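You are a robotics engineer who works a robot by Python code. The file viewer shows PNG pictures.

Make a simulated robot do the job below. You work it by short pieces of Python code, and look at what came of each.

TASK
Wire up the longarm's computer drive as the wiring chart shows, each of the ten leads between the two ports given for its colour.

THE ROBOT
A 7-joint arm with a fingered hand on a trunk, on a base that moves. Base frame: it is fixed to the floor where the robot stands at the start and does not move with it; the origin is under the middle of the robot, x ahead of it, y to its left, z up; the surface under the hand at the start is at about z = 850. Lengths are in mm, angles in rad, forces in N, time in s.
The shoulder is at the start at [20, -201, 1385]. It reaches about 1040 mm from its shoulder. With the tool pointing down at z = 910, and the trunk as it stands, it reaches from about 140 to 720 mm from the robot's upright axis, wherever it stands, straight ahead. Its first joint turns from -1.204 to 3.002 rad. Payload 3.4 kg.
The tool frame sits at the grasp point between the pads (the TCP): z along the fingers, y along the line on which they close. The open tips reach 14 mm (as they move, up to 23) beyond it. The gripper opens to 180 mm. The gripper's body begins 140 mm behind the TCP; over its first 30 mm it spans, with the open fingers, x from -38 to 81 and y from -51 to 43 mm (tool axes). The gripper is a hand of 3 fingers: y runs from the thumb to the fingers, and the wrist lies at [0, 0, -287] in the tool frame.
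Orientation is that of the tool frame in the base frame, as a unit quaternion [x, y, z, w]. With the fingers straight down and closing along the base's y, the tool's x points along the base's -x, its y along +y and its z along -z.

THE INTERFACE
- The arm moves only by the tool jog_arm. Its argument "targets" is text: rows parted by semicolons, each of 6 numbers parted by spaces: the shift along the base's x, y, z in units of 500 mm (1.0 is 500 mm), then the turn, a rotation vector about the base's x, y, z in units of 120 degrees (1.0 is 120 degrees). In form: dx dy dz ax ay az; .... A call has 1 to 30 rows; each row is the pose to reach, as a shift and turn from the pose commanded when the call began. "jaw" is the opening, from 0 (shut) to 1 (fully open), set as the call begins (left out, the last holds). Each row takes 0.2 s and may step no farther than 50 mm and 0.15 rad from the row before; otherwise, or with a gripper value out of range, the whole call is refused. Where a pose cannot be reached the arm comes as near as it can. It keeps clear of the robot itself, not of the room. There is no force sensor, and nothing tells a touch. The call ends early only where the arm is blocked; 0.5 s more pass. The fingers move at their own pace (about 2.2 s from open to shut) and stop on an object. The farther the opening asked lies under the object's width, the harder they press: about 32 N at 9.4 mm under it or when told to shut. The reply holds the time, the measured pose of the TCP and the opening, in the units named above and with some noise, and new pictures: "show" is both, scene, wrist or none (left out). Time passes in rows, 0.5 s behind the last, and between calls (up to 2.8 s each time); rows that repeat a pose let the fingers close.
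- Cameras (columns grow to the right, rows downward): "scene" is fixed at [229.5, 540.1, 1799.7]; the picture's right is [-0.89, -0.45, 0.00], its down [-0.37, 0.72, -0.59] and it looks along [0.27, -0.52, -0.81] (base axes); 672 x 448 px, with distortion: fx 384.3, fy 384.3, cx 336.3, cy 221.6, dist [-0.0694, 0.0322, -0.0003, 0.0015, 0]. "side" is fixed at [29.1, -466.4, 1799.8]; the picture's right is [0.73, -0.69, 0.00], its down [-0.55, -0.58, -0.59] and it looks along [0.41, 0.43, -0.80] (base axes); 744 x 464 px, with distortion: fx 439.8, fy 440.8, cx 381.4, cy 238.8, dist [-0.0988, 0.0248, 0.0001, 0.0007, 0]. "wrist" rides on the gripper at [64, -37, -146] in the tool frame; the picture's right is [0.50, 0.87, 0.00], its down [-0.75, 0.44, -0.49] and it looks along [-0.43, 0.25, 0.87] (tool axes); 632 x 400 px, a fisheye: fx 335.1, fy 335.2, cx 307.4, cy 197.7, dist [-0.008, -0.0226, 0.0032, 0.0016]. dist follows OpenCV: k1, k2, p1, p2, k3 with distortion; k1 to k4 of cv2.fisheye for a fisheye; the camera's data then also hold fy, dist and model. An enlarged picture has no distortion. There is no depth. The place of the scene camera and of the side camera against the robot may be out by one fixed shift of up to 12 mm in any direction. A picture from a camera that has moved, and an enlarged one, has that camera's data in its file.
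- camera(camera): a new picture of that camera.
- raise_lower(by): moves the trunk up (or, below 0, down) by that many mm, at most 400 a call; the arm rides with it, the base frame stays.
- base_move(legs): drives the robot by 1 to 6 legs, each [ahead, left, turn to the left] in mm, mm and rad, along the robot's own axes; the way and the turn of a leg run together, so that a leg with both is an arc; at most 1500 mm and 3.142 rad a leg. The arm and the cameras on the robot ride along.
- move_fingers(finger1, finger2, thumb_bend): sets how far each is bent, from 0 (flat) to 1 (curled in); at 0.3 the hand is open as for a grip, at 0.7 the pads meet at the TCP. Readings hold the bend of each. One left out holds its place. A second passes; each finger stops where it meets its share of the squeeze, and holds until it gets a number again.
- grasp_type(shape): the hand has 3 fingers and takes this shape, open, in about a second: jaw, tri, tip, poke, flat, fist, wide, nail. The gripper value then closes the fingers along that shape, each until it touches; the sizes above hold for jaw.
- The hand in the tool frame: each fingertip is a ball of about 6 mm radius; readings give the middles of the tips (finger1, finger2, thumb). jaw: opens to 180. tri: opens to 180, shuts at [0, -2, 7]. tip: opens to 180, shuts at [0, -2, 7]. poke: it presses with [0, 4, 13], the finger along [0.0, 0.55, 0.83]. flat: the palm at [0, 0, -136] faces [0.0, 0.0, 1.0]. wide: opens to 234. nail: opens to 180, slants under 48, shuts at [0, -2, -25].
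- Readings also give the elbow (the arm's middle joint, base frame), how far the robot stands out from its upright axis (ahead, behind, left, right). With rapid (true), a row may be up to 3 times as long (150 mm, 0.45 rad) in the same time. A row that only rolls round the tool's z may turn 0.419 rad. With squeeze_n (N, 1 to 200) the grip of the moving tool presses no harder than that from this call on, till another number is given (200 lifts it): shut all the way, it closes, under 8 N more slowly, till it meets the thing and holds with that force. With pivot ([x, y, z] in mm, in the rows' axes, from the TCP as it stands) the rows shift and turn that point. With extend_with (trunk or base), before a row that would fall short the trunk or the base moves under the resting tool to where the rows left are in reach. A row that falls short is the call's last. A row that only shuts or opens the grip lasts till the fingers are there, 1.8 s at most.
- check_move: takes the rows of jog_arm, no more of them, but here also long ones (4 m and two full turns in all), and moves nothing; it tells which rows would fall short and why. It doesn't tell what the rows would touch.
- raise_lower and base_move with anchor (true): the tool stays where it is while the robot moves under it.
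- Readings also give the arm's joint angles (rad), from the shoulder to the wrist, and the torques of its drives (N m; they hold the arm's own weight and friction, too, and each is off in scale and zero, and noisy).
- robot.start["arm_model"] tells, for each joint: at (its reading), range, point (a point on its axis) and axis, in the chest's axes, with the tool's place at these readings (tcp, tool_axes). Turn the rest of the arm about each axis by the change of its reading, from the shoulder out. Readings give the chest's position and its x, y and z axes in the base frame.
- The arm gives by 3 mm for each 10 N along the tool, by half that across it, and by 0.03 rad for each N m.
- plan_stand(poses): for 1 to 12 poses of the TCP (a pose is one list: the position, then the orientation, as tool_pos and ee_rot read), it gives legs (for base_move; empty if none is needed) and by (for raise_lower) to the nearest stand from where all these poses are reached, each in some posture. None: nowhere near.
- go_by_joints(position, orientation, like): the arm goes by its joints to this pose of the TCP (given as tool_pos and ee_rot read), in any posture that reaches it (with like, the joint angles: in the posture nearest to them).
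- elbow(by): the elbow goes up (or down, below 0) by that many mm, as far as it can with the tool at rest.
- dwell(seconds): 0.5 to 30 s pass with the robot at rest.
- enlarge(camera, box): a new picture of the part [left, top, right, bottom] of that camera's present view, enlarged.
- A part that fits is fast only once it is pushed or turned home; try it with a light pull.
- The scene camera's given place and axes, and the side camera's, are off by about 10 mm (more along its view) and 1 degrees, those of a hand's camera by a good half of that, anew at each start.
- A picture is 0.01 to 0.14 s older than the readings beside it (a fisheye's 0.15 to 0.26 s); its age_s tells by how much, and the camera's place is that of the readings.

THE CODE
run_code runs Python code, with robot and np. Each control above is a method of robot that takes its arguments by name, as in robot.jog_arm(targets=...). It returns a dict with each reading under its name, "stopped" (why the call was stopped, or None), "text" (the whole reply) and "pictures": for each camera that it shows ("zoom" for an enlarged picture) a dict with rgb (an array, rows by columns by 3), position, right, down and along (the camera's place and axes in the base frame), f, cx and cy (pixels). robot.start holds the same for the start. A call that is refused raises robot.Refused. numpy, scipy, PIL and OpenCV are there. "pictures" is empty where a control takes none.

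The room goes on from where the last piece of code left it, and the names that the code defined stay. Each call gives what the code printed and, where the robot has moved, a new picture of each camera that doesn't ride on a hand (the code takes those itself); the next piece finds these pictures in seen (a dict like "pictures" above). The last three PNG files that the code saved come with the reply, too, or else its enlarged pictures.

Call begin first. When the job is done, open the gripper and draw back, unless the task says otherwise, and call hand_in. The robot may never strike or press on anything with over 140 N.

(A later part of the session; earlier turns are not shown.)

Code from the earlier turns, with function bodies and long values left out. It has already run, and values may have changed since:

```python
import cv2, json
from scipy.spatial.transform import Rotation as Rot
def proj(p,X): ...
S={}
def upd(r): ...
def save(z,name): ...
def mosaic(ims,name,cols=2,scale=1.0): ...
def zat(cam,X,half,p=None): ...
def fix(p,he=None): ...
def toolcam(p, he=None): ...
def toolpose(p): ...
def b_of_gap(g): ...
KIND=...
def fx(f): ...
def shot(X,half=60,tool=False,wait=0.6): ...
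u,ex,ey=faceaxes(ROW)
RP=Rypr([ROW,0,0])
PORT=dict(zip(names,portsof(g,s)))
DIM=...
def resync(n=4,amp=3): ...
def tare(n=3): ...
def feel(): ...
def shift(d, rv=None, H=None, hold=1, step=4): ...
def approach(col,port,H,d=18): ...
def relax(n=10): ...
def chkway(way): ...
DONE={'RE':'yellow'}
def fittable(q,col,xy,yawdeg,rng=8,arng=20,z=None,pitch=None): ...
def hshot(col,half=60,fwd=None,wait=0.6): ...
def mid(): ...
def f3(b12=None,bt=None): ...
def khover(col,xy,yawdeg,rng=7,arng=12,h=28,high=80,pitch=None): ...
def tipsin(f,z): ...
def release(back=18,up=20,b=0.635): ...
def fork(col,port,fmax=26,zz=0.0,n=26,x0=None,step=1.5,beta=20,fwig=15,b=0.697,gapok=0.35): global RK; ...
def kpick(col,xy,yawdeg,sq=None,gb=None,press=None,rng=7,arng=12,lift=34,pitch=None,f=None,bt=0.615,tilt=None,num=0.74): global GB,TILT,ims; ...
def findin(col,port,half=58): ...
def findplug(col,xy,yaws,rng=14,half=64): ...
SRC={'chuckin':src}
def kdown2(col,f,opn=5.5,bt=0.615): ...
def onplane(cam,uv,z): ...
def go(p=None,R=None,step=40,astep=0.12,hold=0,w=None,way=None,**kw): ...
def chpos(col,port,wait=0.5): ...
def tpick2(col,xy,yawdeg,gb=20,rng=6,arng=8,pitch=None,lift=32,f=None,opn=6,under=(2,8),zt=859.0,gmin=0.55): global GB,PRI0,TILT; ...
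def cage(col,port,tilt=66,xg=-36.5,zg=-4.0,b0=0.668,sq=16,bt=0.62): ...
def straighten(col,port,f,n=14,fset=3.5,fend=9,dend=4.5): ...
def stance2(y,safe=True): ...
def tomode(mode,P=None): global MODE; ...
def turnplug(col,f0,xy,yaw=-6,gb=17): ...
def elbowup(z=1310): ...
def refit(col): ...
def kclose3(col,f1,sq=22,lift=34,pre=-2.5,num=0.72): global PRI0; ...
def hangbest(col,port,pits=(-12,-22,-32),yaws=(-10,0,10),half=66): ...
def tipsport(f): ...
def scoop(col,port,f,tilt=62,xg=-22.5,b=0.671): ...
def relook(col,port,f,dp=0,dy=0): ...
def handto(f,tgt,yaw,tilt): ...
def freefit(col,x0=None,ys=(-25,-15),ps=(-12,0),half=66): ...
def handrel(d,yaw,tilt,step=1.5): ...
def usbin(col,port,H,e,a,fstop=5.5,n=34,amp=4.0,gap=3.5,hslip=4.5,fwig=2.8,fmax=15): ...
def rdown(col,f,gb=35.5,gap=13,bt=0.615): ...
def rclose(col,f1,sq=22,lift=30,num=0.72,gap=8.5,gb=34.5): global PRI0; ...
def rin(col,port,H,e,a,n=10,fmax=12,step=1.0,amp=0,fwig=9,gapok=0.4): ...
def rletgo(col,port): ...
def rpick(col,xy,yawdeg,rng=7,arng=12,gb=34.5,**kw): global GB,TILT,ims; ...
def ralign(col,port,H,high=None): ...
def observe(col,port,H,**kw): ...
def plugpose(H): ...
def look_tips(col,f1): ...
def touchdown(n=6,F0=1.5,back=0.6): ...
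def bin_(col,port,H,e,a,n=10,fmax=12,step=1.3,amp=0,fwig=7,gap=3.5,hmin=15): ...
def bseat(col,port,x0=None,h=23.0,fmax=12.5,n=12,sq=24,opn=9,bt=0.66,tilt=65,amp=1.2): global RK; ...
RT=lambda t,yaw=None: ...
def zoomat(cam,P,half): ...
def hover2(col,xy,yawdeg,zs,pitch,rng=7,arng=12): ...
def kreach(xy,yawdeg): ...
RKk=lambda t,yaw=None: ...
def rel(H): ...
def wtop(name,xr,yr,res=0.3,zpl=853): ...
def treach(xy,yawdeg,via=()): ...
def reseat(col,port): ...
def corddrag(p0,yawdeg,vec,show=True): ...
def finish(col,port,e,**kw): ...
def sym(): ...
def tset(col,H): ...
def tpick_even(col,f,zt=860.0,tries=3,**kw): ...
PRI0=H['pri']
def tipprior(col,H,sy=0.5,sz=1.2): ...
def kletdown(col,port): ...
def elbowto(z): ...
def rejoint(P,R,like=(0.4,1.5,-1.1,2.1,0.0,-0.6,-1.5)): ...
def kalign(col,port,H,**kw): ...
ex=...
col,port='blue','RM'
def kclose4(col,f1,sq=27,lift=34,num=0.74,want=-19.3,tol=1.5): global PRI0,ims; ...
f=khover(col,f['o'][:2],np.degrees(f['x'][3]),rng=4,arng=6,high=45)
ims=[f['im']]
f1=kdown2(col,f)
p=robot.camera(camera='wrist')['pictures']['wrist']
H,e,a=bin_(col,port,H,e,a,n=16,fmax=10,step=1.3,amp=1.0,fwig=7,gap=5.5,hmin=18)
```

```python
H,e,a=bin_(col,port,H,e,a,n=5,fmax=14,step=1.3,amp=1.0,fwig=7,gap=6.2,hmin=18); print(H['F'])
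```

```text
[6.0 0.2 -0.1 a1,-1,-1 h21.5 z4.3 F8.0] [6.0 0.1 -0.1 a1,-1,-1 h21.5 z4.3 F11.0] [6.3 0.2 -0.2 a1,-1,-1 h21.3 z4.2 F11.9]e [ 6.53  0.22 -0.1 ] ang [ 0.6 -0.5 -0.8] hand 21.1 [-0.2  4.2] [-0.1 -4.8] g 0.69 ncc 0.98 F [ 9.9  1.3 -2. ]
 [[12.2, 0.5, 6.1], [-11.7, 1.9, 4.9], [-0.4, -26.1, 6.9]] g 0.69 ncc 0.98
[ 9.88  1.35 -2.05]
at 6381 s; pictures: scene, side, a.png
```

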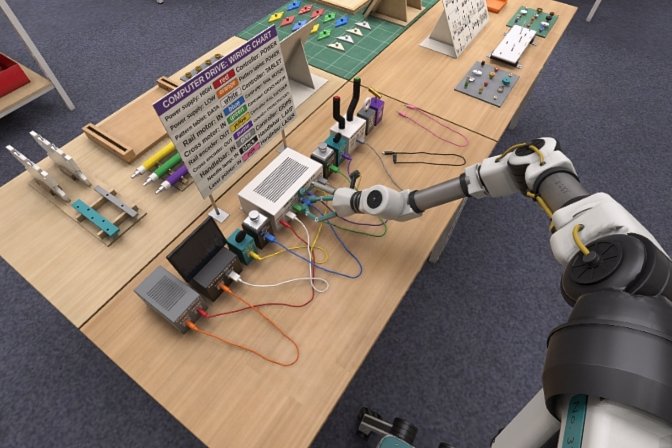

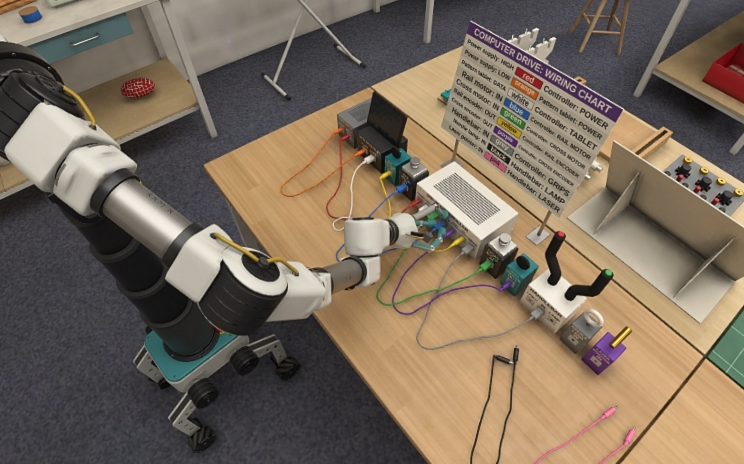

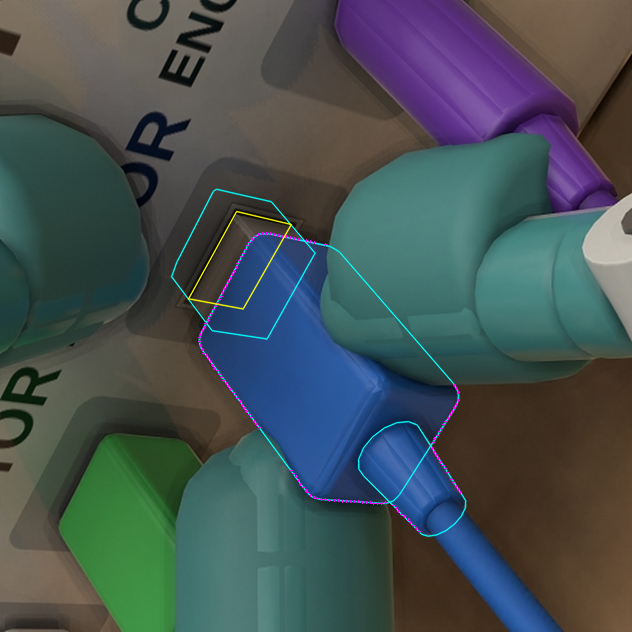

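```python
l=DIM[KIND[col]]['l']; relax(12); go(hold=1,squeeze_n=8); release(b=0.652); go(hold=1,squeeze_n=25); S['hx']=np.array([e[0]+0.3-l,0,0,0,-0.03,0])
f=fork(col,port,fmax=17,fwig=99,n=15,step=1.4,zz=1.2,beta=25)
```

```text
depth 6.7 ang [-0.3  0.5 -1.1] tips [[-39.8, -16.0, -0.1], [-40.1, 15.6, -0.6], [-23.0, -0.6, 35.8]] g 0.93 ncc 0.97 F [-2.7 -1.1  1. ]
[d6.9 a0,2 m-38,-0.8,0.6 F-1 g0.7] [d6.8 a-0,1 m-37,-0.8,0.6 F2 g0.7] [d6.8 a0,1 m-37,-0.2,1.2 F4 g0.7] [d6.8 a1,1 m-36,-0.1,1.6 F5 g0.7] [d6.7 a0,-0 m-36,-0.2,0.1 F5 g0.7] [d7.4 a-1,0 m-33,-0.3,1.0 F9 g0.6] [d7.8 a-1,-0 m-33,0.4,1.0 F12 g0.7] [d8.2 a2,-2 m-33,0.0,0.6 F10 g0.7] [d9.3 a-4,-2 m-32,0.4,0.3 F13 g0.6] [d9.5 a-4,-1 m-33,0.2,0.3 F13 g0.6] [d3.8 a18,22 m-23,7.8,-12.2 F12 g0.3] depth 11.3 ang [ 1.1 -1.7 -0.8] tips [[-49.3, -17.0, 7.2], [-48.6, 16.9, 8.0], [-30.0, -0.7, 43.6]] g 0.92 ncc 0.95 F [-0.6 -0.   0.2]
GAP 1.0
at 6414 s; pictures: scene, side, a.png
```

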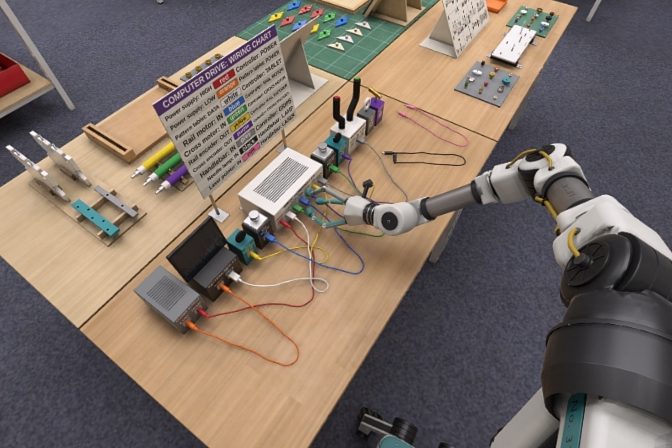

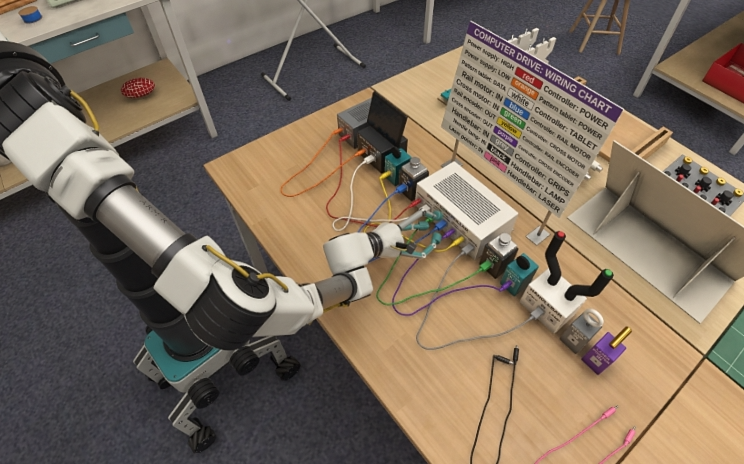

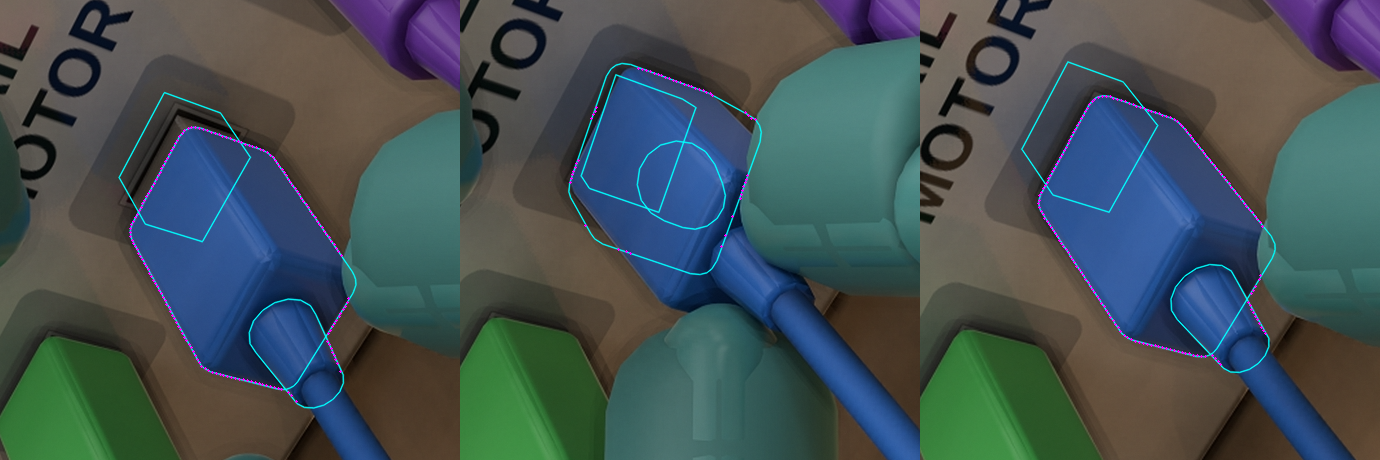

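```python
import time; t0=time.time()
f=fork(col,port,fmax=15,fwig=99,n=9,step=1.4,zz=1.0,beta=25); ims0=[f['im']]
print(SRC['chuckin']); print(SRC['chuckpush']); print(time.time()-t0)
```

```text
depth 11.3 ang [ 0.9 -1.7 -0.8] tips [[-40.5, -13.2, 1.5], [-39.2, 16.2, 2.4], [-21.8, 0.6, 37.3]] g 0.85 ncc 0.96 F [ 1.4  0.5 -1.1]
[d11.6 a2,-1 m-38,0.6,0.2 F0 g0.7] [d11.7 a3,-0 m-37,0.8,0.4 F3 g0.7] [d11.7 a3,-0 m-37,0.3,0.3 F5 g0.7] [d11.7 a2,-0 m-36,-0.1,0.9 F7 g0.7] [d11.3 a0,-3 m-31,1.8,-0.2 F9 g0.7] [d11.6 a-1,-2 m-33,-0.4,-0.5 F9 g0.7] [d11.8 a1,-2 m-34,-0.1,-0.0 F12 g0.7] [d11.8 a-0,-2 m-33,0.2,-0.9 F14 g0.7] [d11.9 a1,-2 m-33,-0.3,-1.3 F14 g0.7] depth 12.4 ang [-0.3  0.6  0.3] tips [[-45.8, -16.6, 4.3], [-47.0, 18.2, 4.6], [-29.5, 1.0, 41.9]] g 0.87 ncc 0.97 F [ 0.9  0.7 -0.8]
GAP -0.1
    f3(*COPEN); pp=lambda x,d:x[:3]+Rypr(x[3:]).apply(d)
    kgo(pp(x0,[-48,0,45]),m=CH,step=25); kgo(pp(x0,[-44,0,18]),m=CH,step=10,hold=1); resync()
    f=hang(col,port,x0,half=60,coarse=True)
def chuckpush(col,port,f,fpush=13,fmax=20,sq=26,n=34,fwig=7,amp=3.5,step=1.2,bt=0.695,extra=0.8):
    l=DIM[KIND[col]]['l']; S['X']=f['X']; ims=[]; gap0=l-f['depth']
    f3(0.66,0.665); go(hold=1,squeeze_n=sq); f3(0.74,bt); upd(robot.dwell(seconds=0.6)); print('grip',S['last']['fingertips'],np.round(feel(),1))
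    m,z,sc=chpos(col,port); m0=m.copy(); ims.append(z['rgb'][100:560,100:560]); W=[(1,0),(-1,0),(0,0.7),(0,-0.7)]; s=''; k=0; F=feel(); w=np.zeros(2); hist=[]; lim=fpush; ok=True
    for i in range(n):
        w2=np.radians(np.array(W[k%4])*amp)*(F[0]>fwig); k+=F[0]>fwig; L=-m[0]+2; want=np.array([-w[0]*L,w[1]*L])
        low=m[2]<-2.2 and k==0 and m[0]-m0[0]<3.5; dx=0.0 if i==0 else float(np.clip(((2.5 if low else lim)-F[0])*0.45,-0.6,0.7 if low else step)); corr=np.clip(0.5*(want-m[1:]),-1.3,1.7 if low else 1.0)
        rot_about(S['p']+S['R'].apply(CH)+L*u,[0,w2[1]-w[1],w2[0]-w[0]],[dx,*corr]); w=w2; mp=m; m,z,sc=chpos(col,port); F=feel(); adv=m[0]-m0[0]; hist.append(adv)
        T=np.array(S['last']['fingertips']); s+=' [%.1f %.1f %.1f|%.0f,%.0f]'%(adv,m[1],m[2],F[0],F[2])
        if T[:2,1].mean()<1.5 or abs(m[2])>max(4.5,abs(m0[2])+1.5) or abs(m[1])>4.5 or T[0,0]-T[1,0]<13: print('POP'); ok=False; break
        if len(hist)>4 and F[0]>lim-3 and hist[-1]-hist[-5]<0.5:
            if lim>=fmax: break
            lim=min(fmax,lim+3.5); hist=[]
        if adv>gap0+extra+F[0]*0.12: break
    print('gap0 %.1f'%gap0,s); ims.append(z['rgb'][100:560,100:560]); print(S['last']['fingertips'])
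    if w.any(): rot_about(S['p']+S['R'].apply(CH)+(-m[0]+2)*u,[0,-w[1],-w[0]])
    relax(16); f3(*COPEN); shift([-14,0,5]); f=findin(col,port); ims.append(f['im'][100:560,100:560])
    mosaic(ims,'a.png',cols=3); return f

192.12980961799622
at 6437 s; pictures: scene, side, a.png
```

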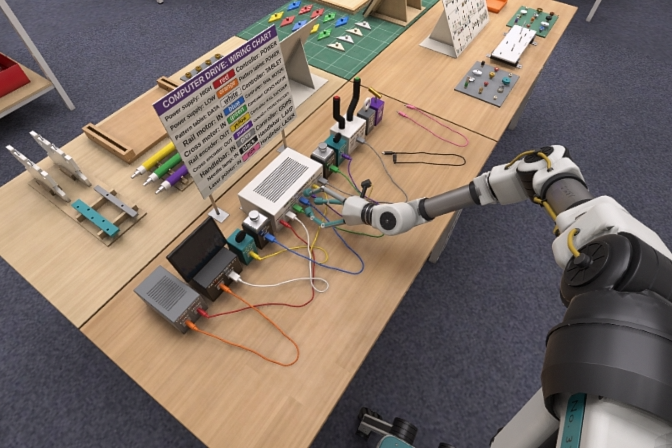

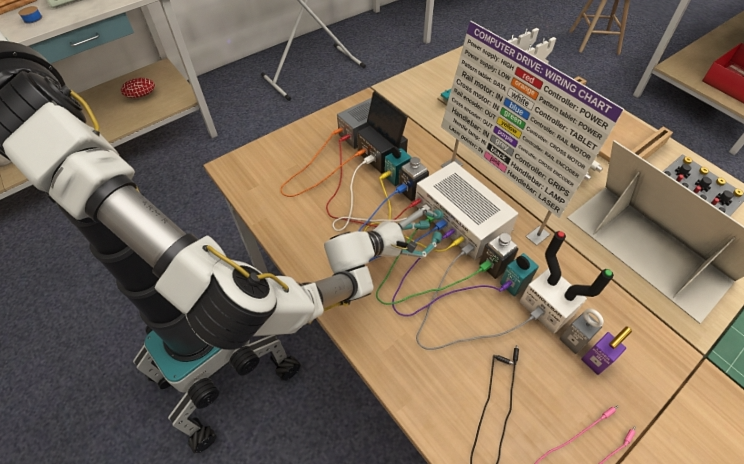

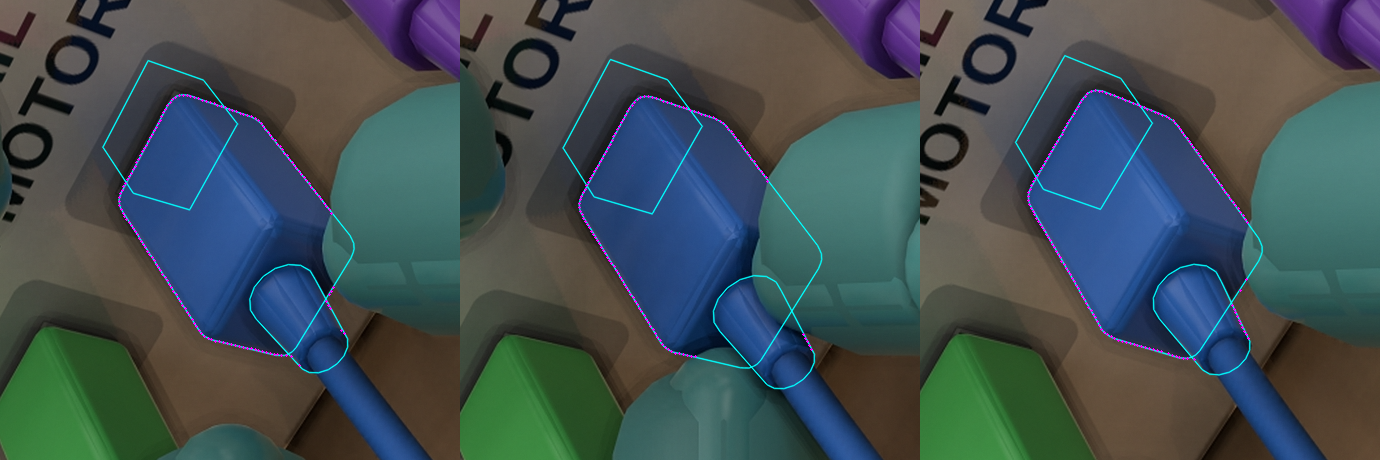

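```python
DONE['RM']='blue gap0'
TT={}
def timed(name,fn,*a,**k):
    t=time.time(); r=fn(*a,**k); print('%s %.1fs'%(name,time.time()-t),end='; '); return r
timed('shift',shift,[-10,0,14],step=8)
timed('cam',robot.camera,camera='wrist'); timed('dwell',lambda:upd(robot.dwell(seconds=0.5)))
p,z=timed('shot',shot,PORT['RM']-12*u,110); save(z['rgb'],'b.png')
f=timed('findin',findin,'green','CM'); ims=[f['im']]
import os; print(os.cpu_count(),os.getloadavg())
save(f['im'],'a.png')
```

```text
shift 2.1s; cam 2.6s; dwell 0.7s; shot 5.8s; depth 11.7 ang [-1.5 -1.1 -0.1] tips [[-53.4, -51.2, 19.9], [-55.3, -16.4, 20.4], [-36.3, -33.5, 57.1]] g 0.72 ncc 0.95 F [-2.1  0.5  0.8]
GAP 0.5
findin 14.5s; 2 (0.13037109375, 0.07421875, 0.05615234375)
at 6440 s; pictures: scene, side, b.png, a.png
```

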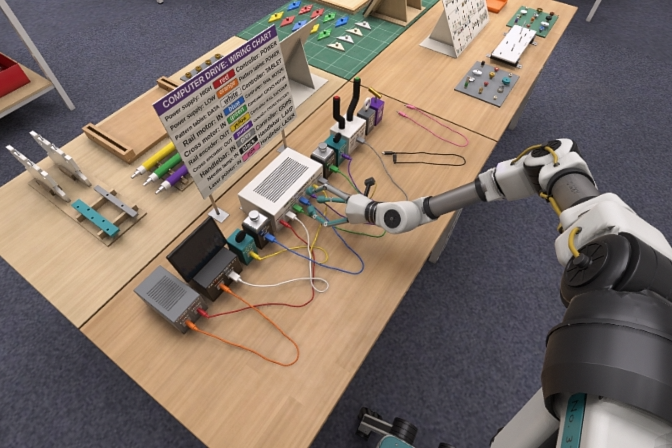

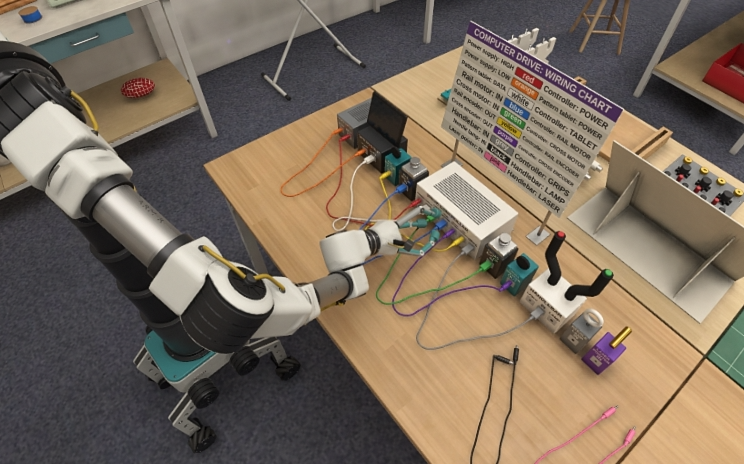

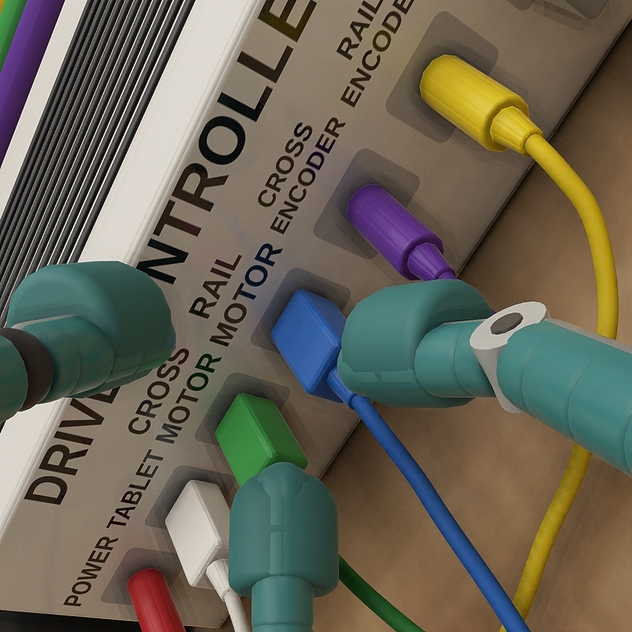

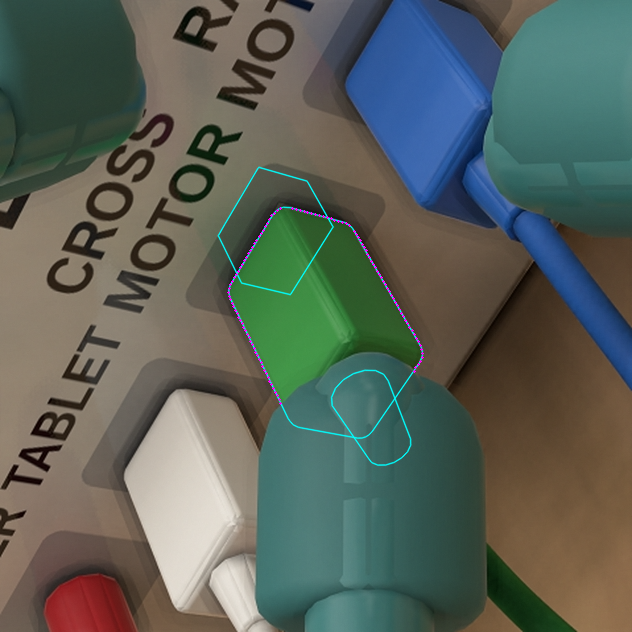

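```python
t0=time.time()
PW0=robot.camera(camera='wrist')['pictures']['wrist']; tp0,tR0=toolpose(PW0)
WREL={k:tR0.inv().apply(np.array(PW0[k])-(tp0 if k=='position' else 0)) for k in ('position','right','down','along')}
_shot_full=shot
def shot(X,half=60,tool=False,wait=0.6):
    if wait: upd(robot.dwell(seconds=wait))
    tp=np.array(S['last']['tool_pos']); tR=Rot.from_quat(S['last']['ee_rot']); p=dict(PW0)
    for k,v in WREL.items(): p[k]=tR.apply(v)+(tp if k=='position' else 0)
    return p,zat('wrist',X,half,toolcam(p) if tool else fix(p))
shift([-20,0,30],step=12); shift([-50,0,50],step=25)
stance2(100); col,port='black','LAMP'; GB=19; TILT=np.radians(54); S['gw']=None
print(kreach((493,-402),-70))
f=khover(col,(491,-404),-69,rng=7,arng=10,high=60); save(f['im'],'a.png'); print(S['last']['joint angles'], time.time()-t0)
```

```text
base [3.4, 98.5, 0.005] tool [540.2, -383.2, 1000.8] elbow [48.2, -482.4, 1364.9]
every row is in reach
hover [ 488.47 -403.52  856.45] ypr [-67.46   0.05   0.  ] good 0.57 rms 0.46 sync [ 0.02 -0.15 -0.13] elbow [120.8, -375.4, 1173.4]
[0.311, 0.866, -1.042, 1.772, -0.082, -1.721, -1.011] 59.246992349624634
at 6461 s; pictures: scene, side, a.png
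```

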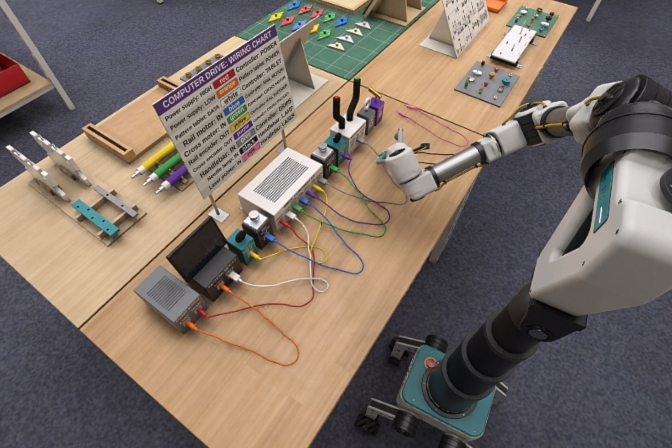

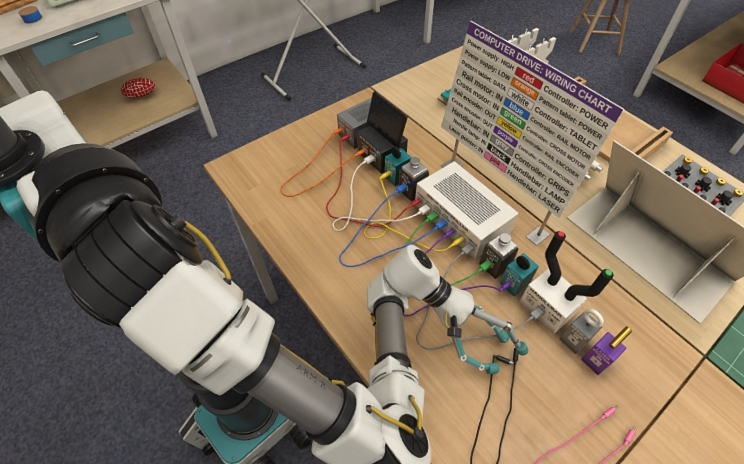

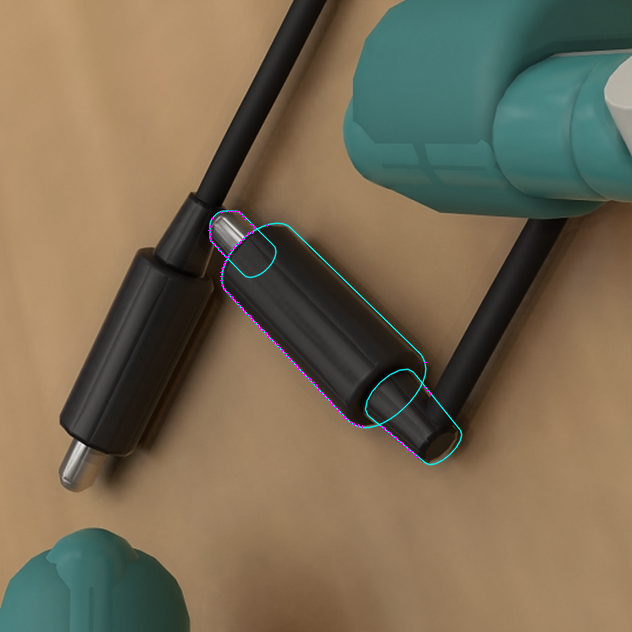

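```python
t0=time.time()
H=kpick(col,f['o'][:2],np.degrees(f['x'][3]),gb=19,sq=16,tilt=54,f=f); print(sym(),time.time()-t0)
```

```text
down [ 488.39 -408.21  856.45] ypr [-72.54  -0.     0.  ] good 0.16 rms 0.54 [[-21.9, -14.9, -0.1], [-25.5, 20.9, 0.6]]  -0.9 -2.9 -4.4 -5.5 -7.0 -10.1
closed [[12.4, 4.2, 6.5], [-9.7, 3.9, 4.0]] [-0.8  1.  -2.2]
held [19.51 -4.12  4.65] ypr [-12.09 -12.38   0.  ] good 0.67 rms 0.42 [0.1 0.4] balls [-0.6 -1.1  2.6] [[11.7, 6.0, 6.2], [-9.4, 4.3, 3.8]] [0.67, 0.69]
True 98.56732296943665
at 6478 s; pictures: scene, side, a.png
```

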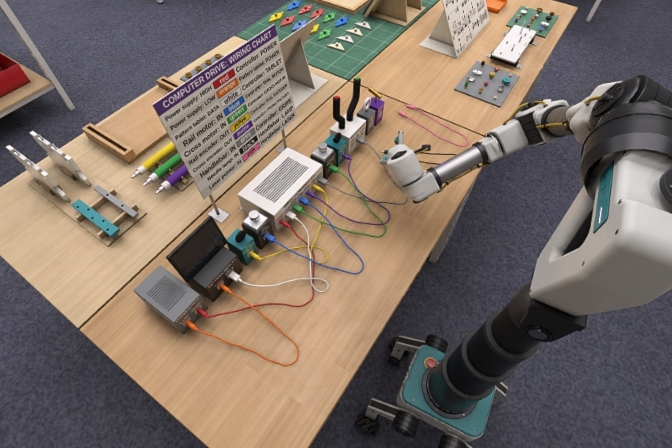

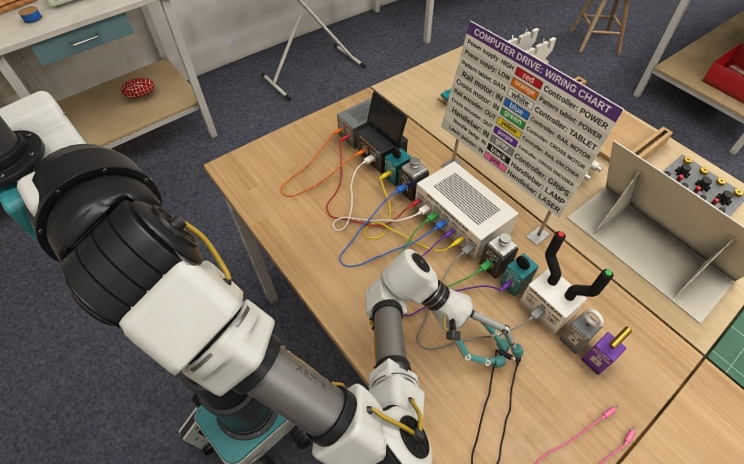

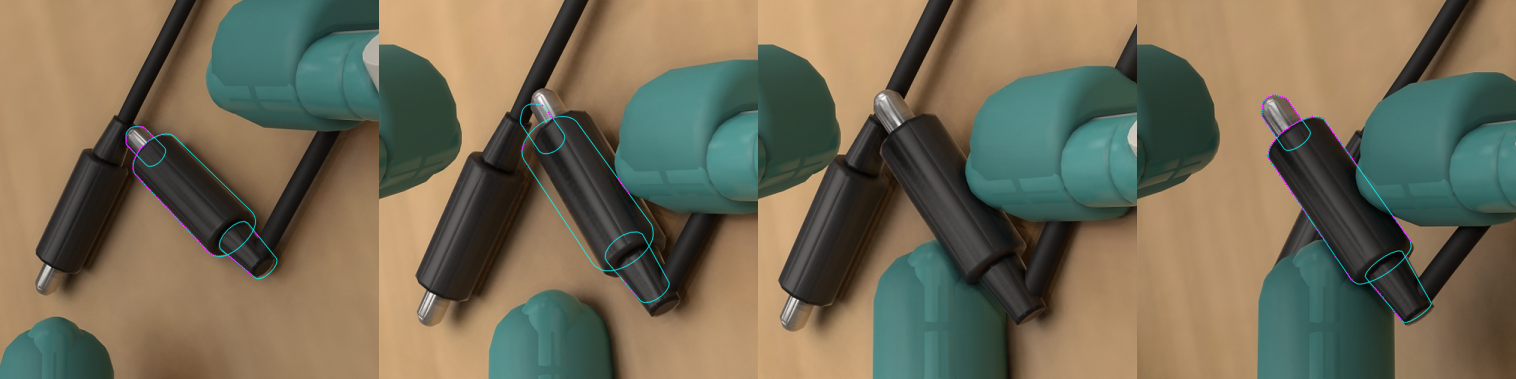

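```python
t0=time.time()
way=[]
for xy,yw in [((505,-400),-45),((535,-402),-20),((560,-410),-6)]:
    R=RKk(54,yw); way.append((np.array([xy[0],xy[1],896.])-R.apply(mid()),R))
print(chkway(way)); go(way=way,step=12,astep=0.08,hold=1)
H=refit(col); save(H['im'],'a.png'); print(sym(),S['last']['joint angles'],time.time()-t0); print(DIM['barrel'],DIM['jack'])
```

```text
every row is in reach
held [19.38 -4.06  4.6 ] ypr [-11.49 -11.51   0.  ] good 0.62 rms 0.43 tips in plug [[-18.3, -10.1, -0.7], [-22.4, 9.1, 3.9]] [[10.4, 6.7, 6.8], [-9.4, 4.3, 3.8]]
True [0.202, 1.311, -1.073, 1.569, -0.764, -0.394, -0.883] 24.544997930526733
{'w': 11.9, 'h': 11.9, 'l': 9.25, 'pw': 5.5, 'ph': 5.5, 'c': 1.8, 'cw': 1.2, 'rr': 1.0, 'L': 28.0, 'r1': 3.8, 'r2': 2.8, 'rl': 10.0} {'w': 11.9, 'h': 11.9, 'l': 13.65, 'pw': 3.5, 'ph': 3.5, 'c': 1.8, 'cw': 0.8, 'rr': 1.0, 'L': 28.0, 'r1': 3.8, 'r2': 2.8, 'rl': 10.0}
at 6483 s; pictures: scene, side, a.png
```

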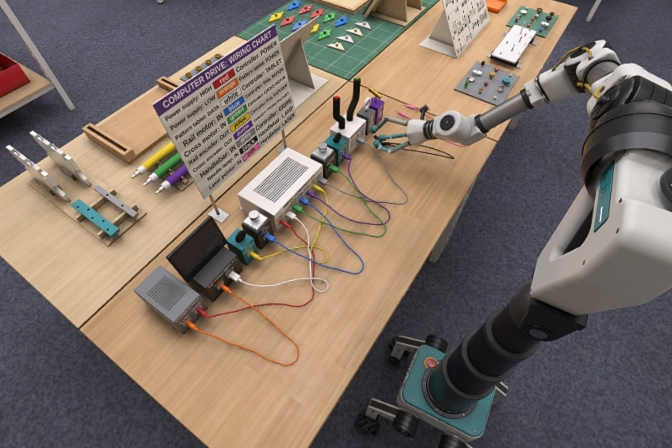

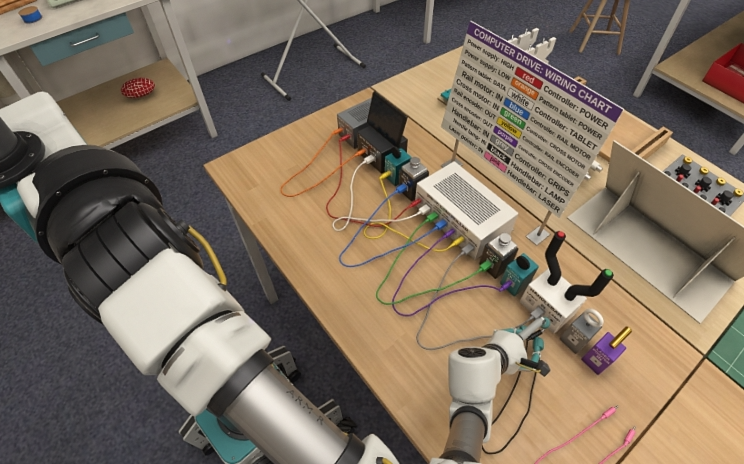

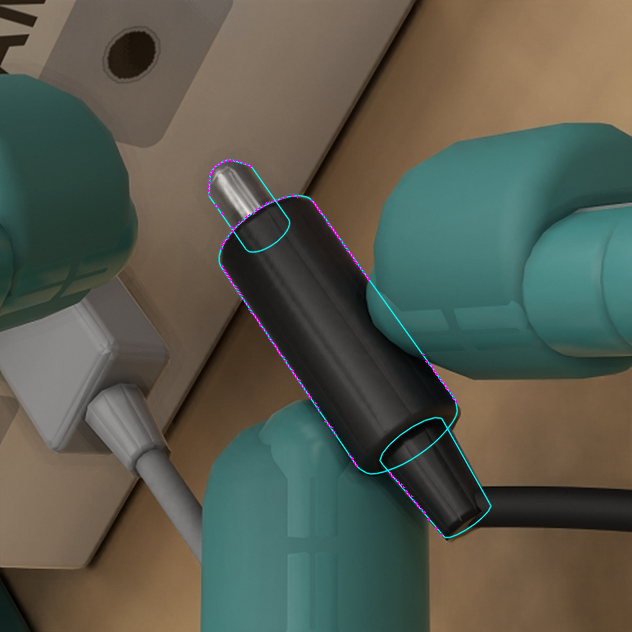

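```python
t0=time.time()
f3(None,0.65); print(S['last']['fingertips']); PRI0=H['pri']
P,R=approach(col,port,H,d=14); print(chkway([(P-10*u,R),(P+18*u,R)]))
go(P-12*u+[0,0,3],R,step=12,astep=0.07); go(P,R,step=6,hold=1); resync(); tare(2)
H,e,a=observe(col,port,H,coarse=True)
for s_ in (-6,-2.2):
    shift([s_-e[0],-e[1],-e[2]],np.radians([0,-a[1],-a[0]]) if max(abs(a[0]),abs(a[1]))>1.5 else None,H); H,e,a=observe(col,port,H,wait=0.5)
save(H['im'],'a.png'); print(time.time()-t0)
```

```text
[[10.4, 6.7, 6.8], [-9.4, 4.3, 3.8], [0.1, -17.8, 7.0]]
every row is in reach
e [-14.35   0.77   0.36] ang [ 1.  -0.3  0.2] hand 19.4 [-0.2  0.6] [-10.2 -11.9] g 0.66 ncc 0.91 F [-0.7 -0.4  0.4]
e [-5.99 -0.27  0.55] ang [ 0.8 -0.7  0.2] hand 19.3 [-0.2  0.7] [-10.4 -12.1] g 0.65 ncc 0.92 F [ 2.5  0.6 -2.3]
e [-2.51  0.29 -0.25] ang [ 0.8 -0.6  0.3] hand 19.3 [-0.2  0.6] [-10.5 -12.1] g 0.69 ncc 0.88 F [ 0.7  0.  -0.7]
73.78217339515686
at 6497 s; pictures: scene, side, a.png
```

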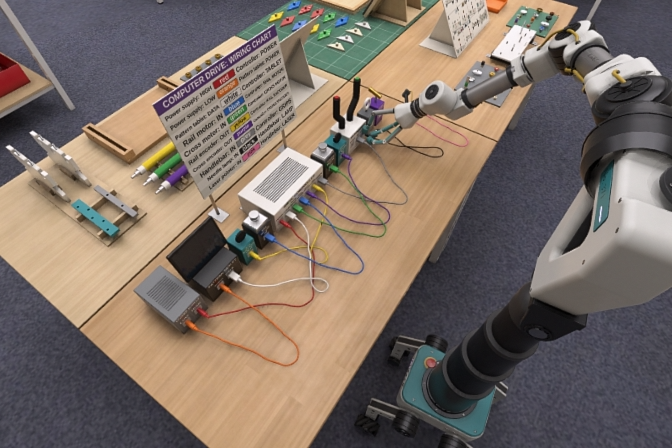

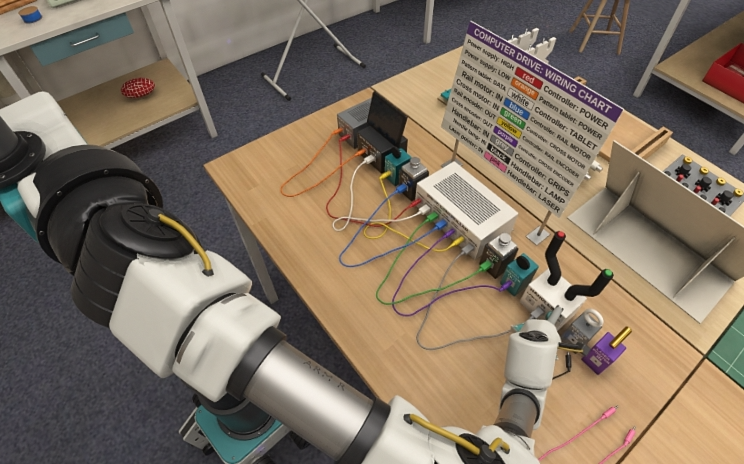

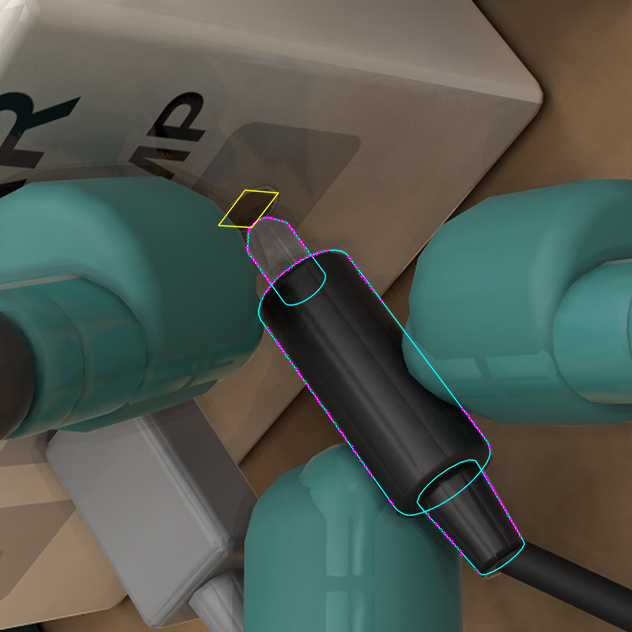

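```python
t0=time.time()
p,z=shot(H['X'],16,wait=0); im=np.clip(z['rgb']*2.2,0,255).astype(np.uint8); q=fix(z)
uv=proj(q,[H['X']+2.9*(np.cos(t)*ex+np.sin(t)*ey) for t in np.linspace(0,6.28,13)])
for v in uv: cv2.circle(im,(int(v[0]),int(v[1])),2,(255,255,0),-1)
save(im,'b.png')
H,e,a=bin_(col,port,H,e,a,n=7,fmax=5.5,step=1.2,amp=0,gap=7.2,hmin=17.3); print(time.time()-t0)
```

```text
[-2.1 0.1 -0.4 a1,-1,0 h19.4 z0.5 F2.6] [-0.8 0.3 -0.4 a1,-1,0 h19.4 z0.5 F2.7] [0.4 0.7 -1.7 a3,2,1 h19.9 z0.6 F3.7] [1.9 0.9 -1.5 a3,2,1 h19.8 z0.5 F3.8] [1.8 0.9 -1.6 a1,2,0 h18.6 z0.6 F5.0] [2.3 1.9 -3.2 a3,3,1 h19.0 z0.4 F5.1] [[10.7, 8.2, 6.1], [-9.4, 5.5, 2.6], [0.1, -17.8, 7.0]] g 0.66 ncc 0.94
35.70330476760864
at 6501 s; pictures: scene, side, b.png, a.png
```

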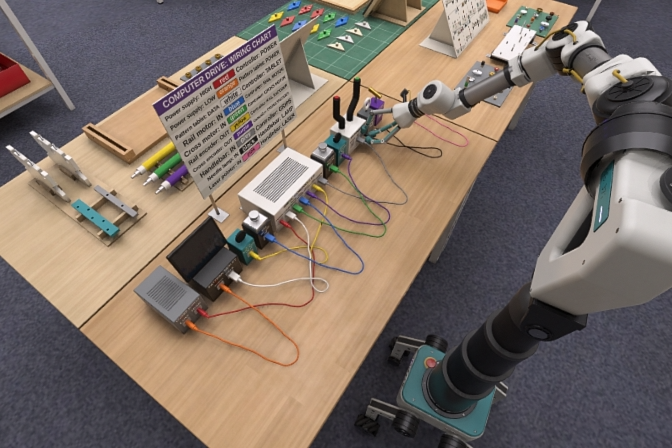

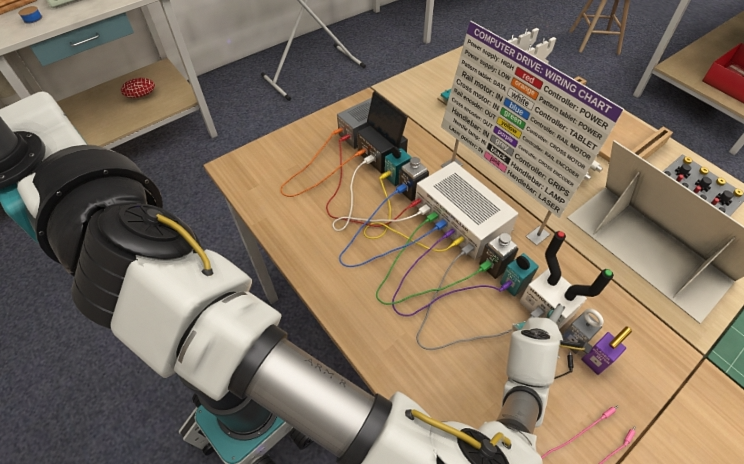

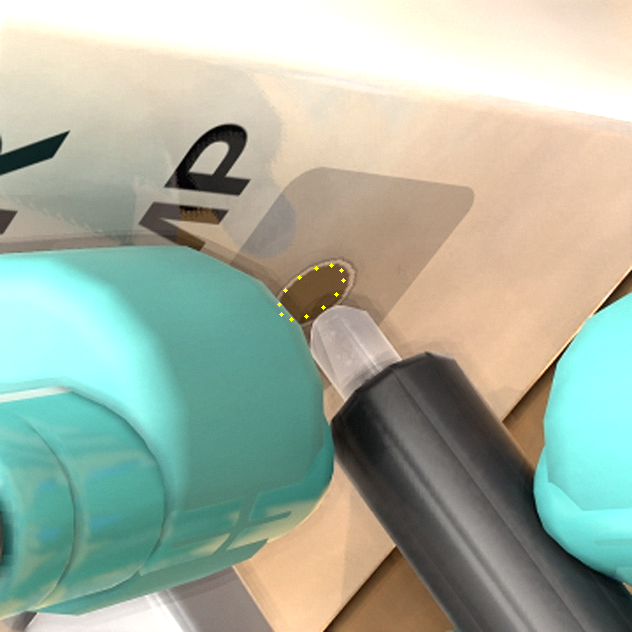

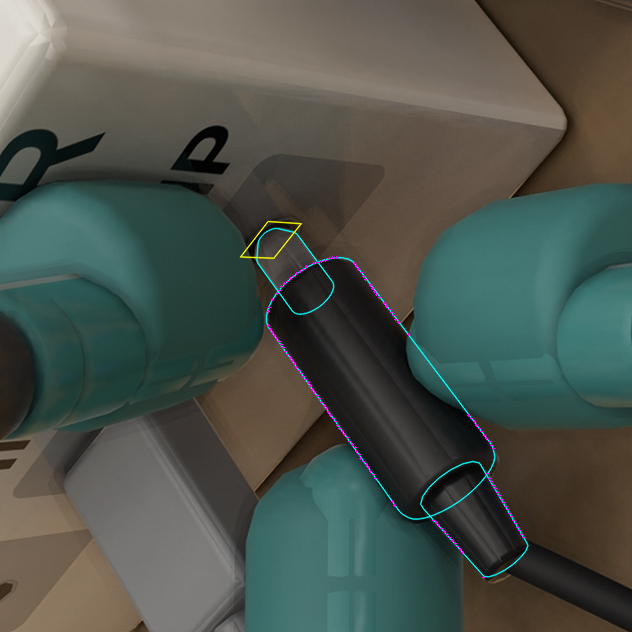

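```python
def zhole(H,name='b.png',gain=2.2):
    p,z=shot(H['X'],14,wait=0); im=np.clip(z['rgb']*gain,0,255).astype(np.uint8); im=cv2.resize(im[166:466,166:466],None,fx=2,fy=2,interpolation=cv2.INTER_CUBIC); save(im,name)
    tp,tR=toolpose(z); print('tips in port',np.round([RP.inv().apply(tp+tR.apply(t)-H['X']) for t in S['last']['fingertips']],1).tolist(),'ray',np.round(H['ray'],2),np.round(feel(),1))
zhole(H)
```

```text
tips in port [[-26.0, -10.0, -2.8], [-30.2, 9.5, 2.4], [-8.5, 3.5, 14.6]] ray [ 0.48  0.46 -0.75] [ 5.1  1.2 -3. ]
at 6501 s; pictures: b.png
```

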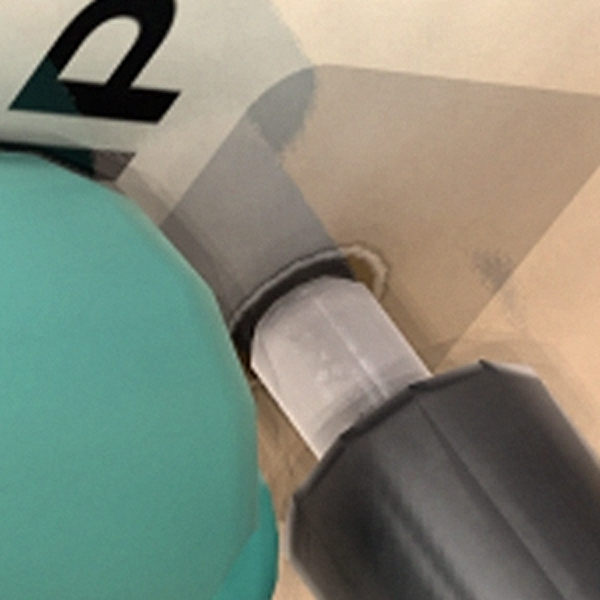

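```python
r=f3(None,0.659); print(r['fingertips'],np.round(feel(),1))
for i in range(3):
    shift([0.9,-0.3,0.5]); print(np.round(feel(),1),S['last']['fingertips'][:2])
    if S['last']['fingertips'][0][1]>10: break
H,e,a=observe(col,port,H,wait=0.5); print('on-axis depth %.1f'%(e[0]-e[2]*H['ray'][0]/H['ray'][2])); save(H['im'],'a.png'); zhole(H)
```

```text
[[10.7, 8.2, 6.1], [-9.4, 5.5, 2.6], [0.1, -17.8, 7.0]] [ 5.   0.8 -2.7]
[ 6.6  1.3 -4.2] [[10.7, 8.2, 6.1], [-9.4, 5.5, 2.6]]
[ 6.6  1.4 -3.4] [[11.2, 9.0, 6.1], [-9.4, 5.5, 2.6]]
[ 7.6  1.2 -4. ] [[11.2, 9.0, 6.1], [-9.4, 5.5, 2.6]]
e [ 2.67  1.77 -2.89] ang [4.2 4.1 0.9] hand 16.9 [-0.4  0. ] [-7.1 -7.4] g 0.64 ncc 0.92 F [ 7.2  1.1 -3.3]
on-axis depth 0.9
tips in port [[-23.6, -11.1, -2.2], [-27.4, 8.9, 3.5], [-6.3, 3.2, 15.8]] ray [ 0.47  0.46 -0.75] [ 7.2  1.1 -3.3]
at 6504 s; pictures: scene, side, a.png, b.png
```

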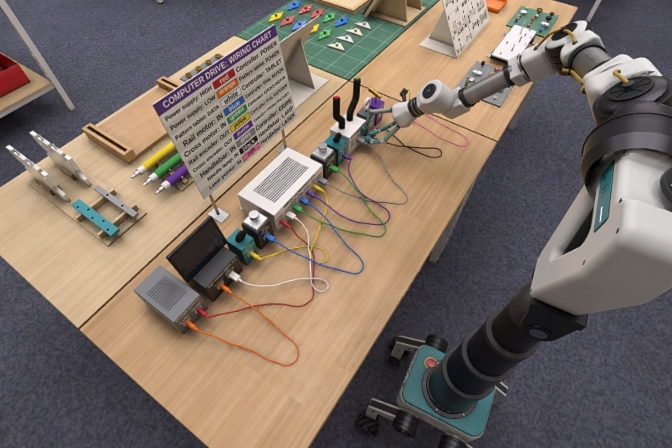

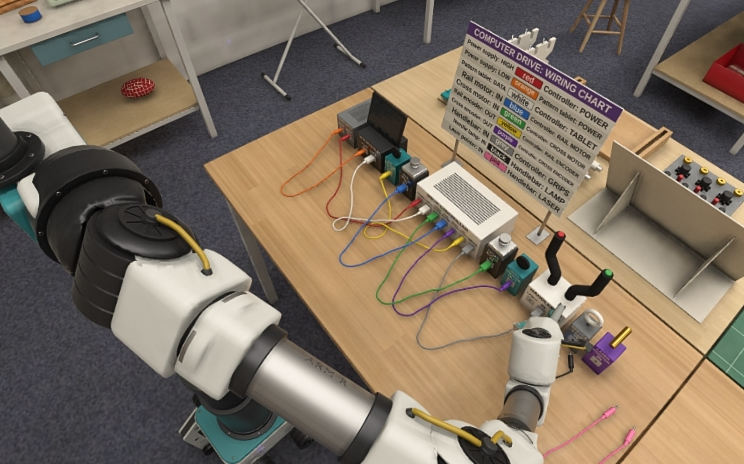

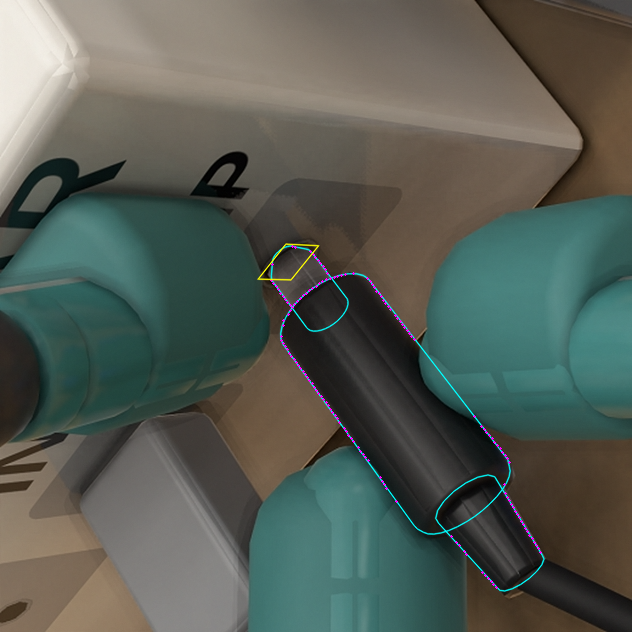

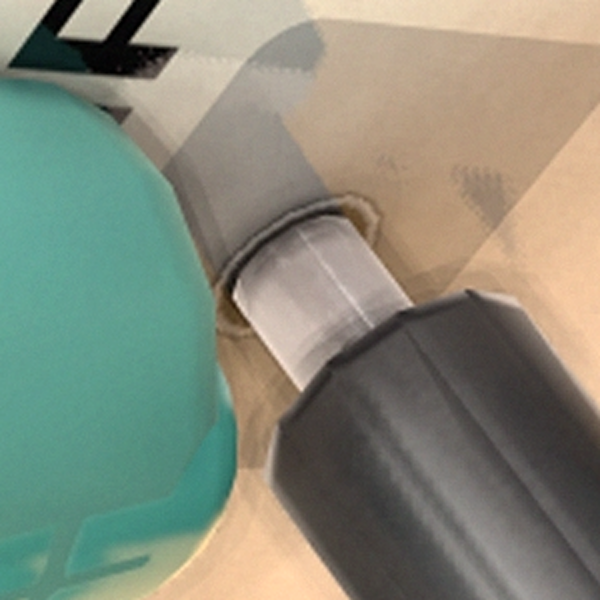

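```python
t0=time.time()
shift([-0.5,0.7,-1.6]); shift([-0.5,0.5,-1.6]); print(np.round(feel(),1)); f3(b_of_gap(11.9+9)); shift([-12,0,2],step=4); shift([-12,0,10],step=6); f3(None,0.61)
f=hangbest(col,port,pits=(-6,-16),yaws=(-4,6)); S['hx'][5]=0; save(f['im'],'a.png'); print(time.time()-t0)
```

```text
[ 6.9  1.3 -3.9]
tip [1.3 0.2 0.3] ang [ -3.1 -16.7   0. ] tips [[-33.8, -19.7, 18.4], [-41.2, 13.6, 22.0], [-4.0, 3.2, 35.7]] g 0.11
23.245749711990356
at 6511 s; pictures: scene, side, a.png
```

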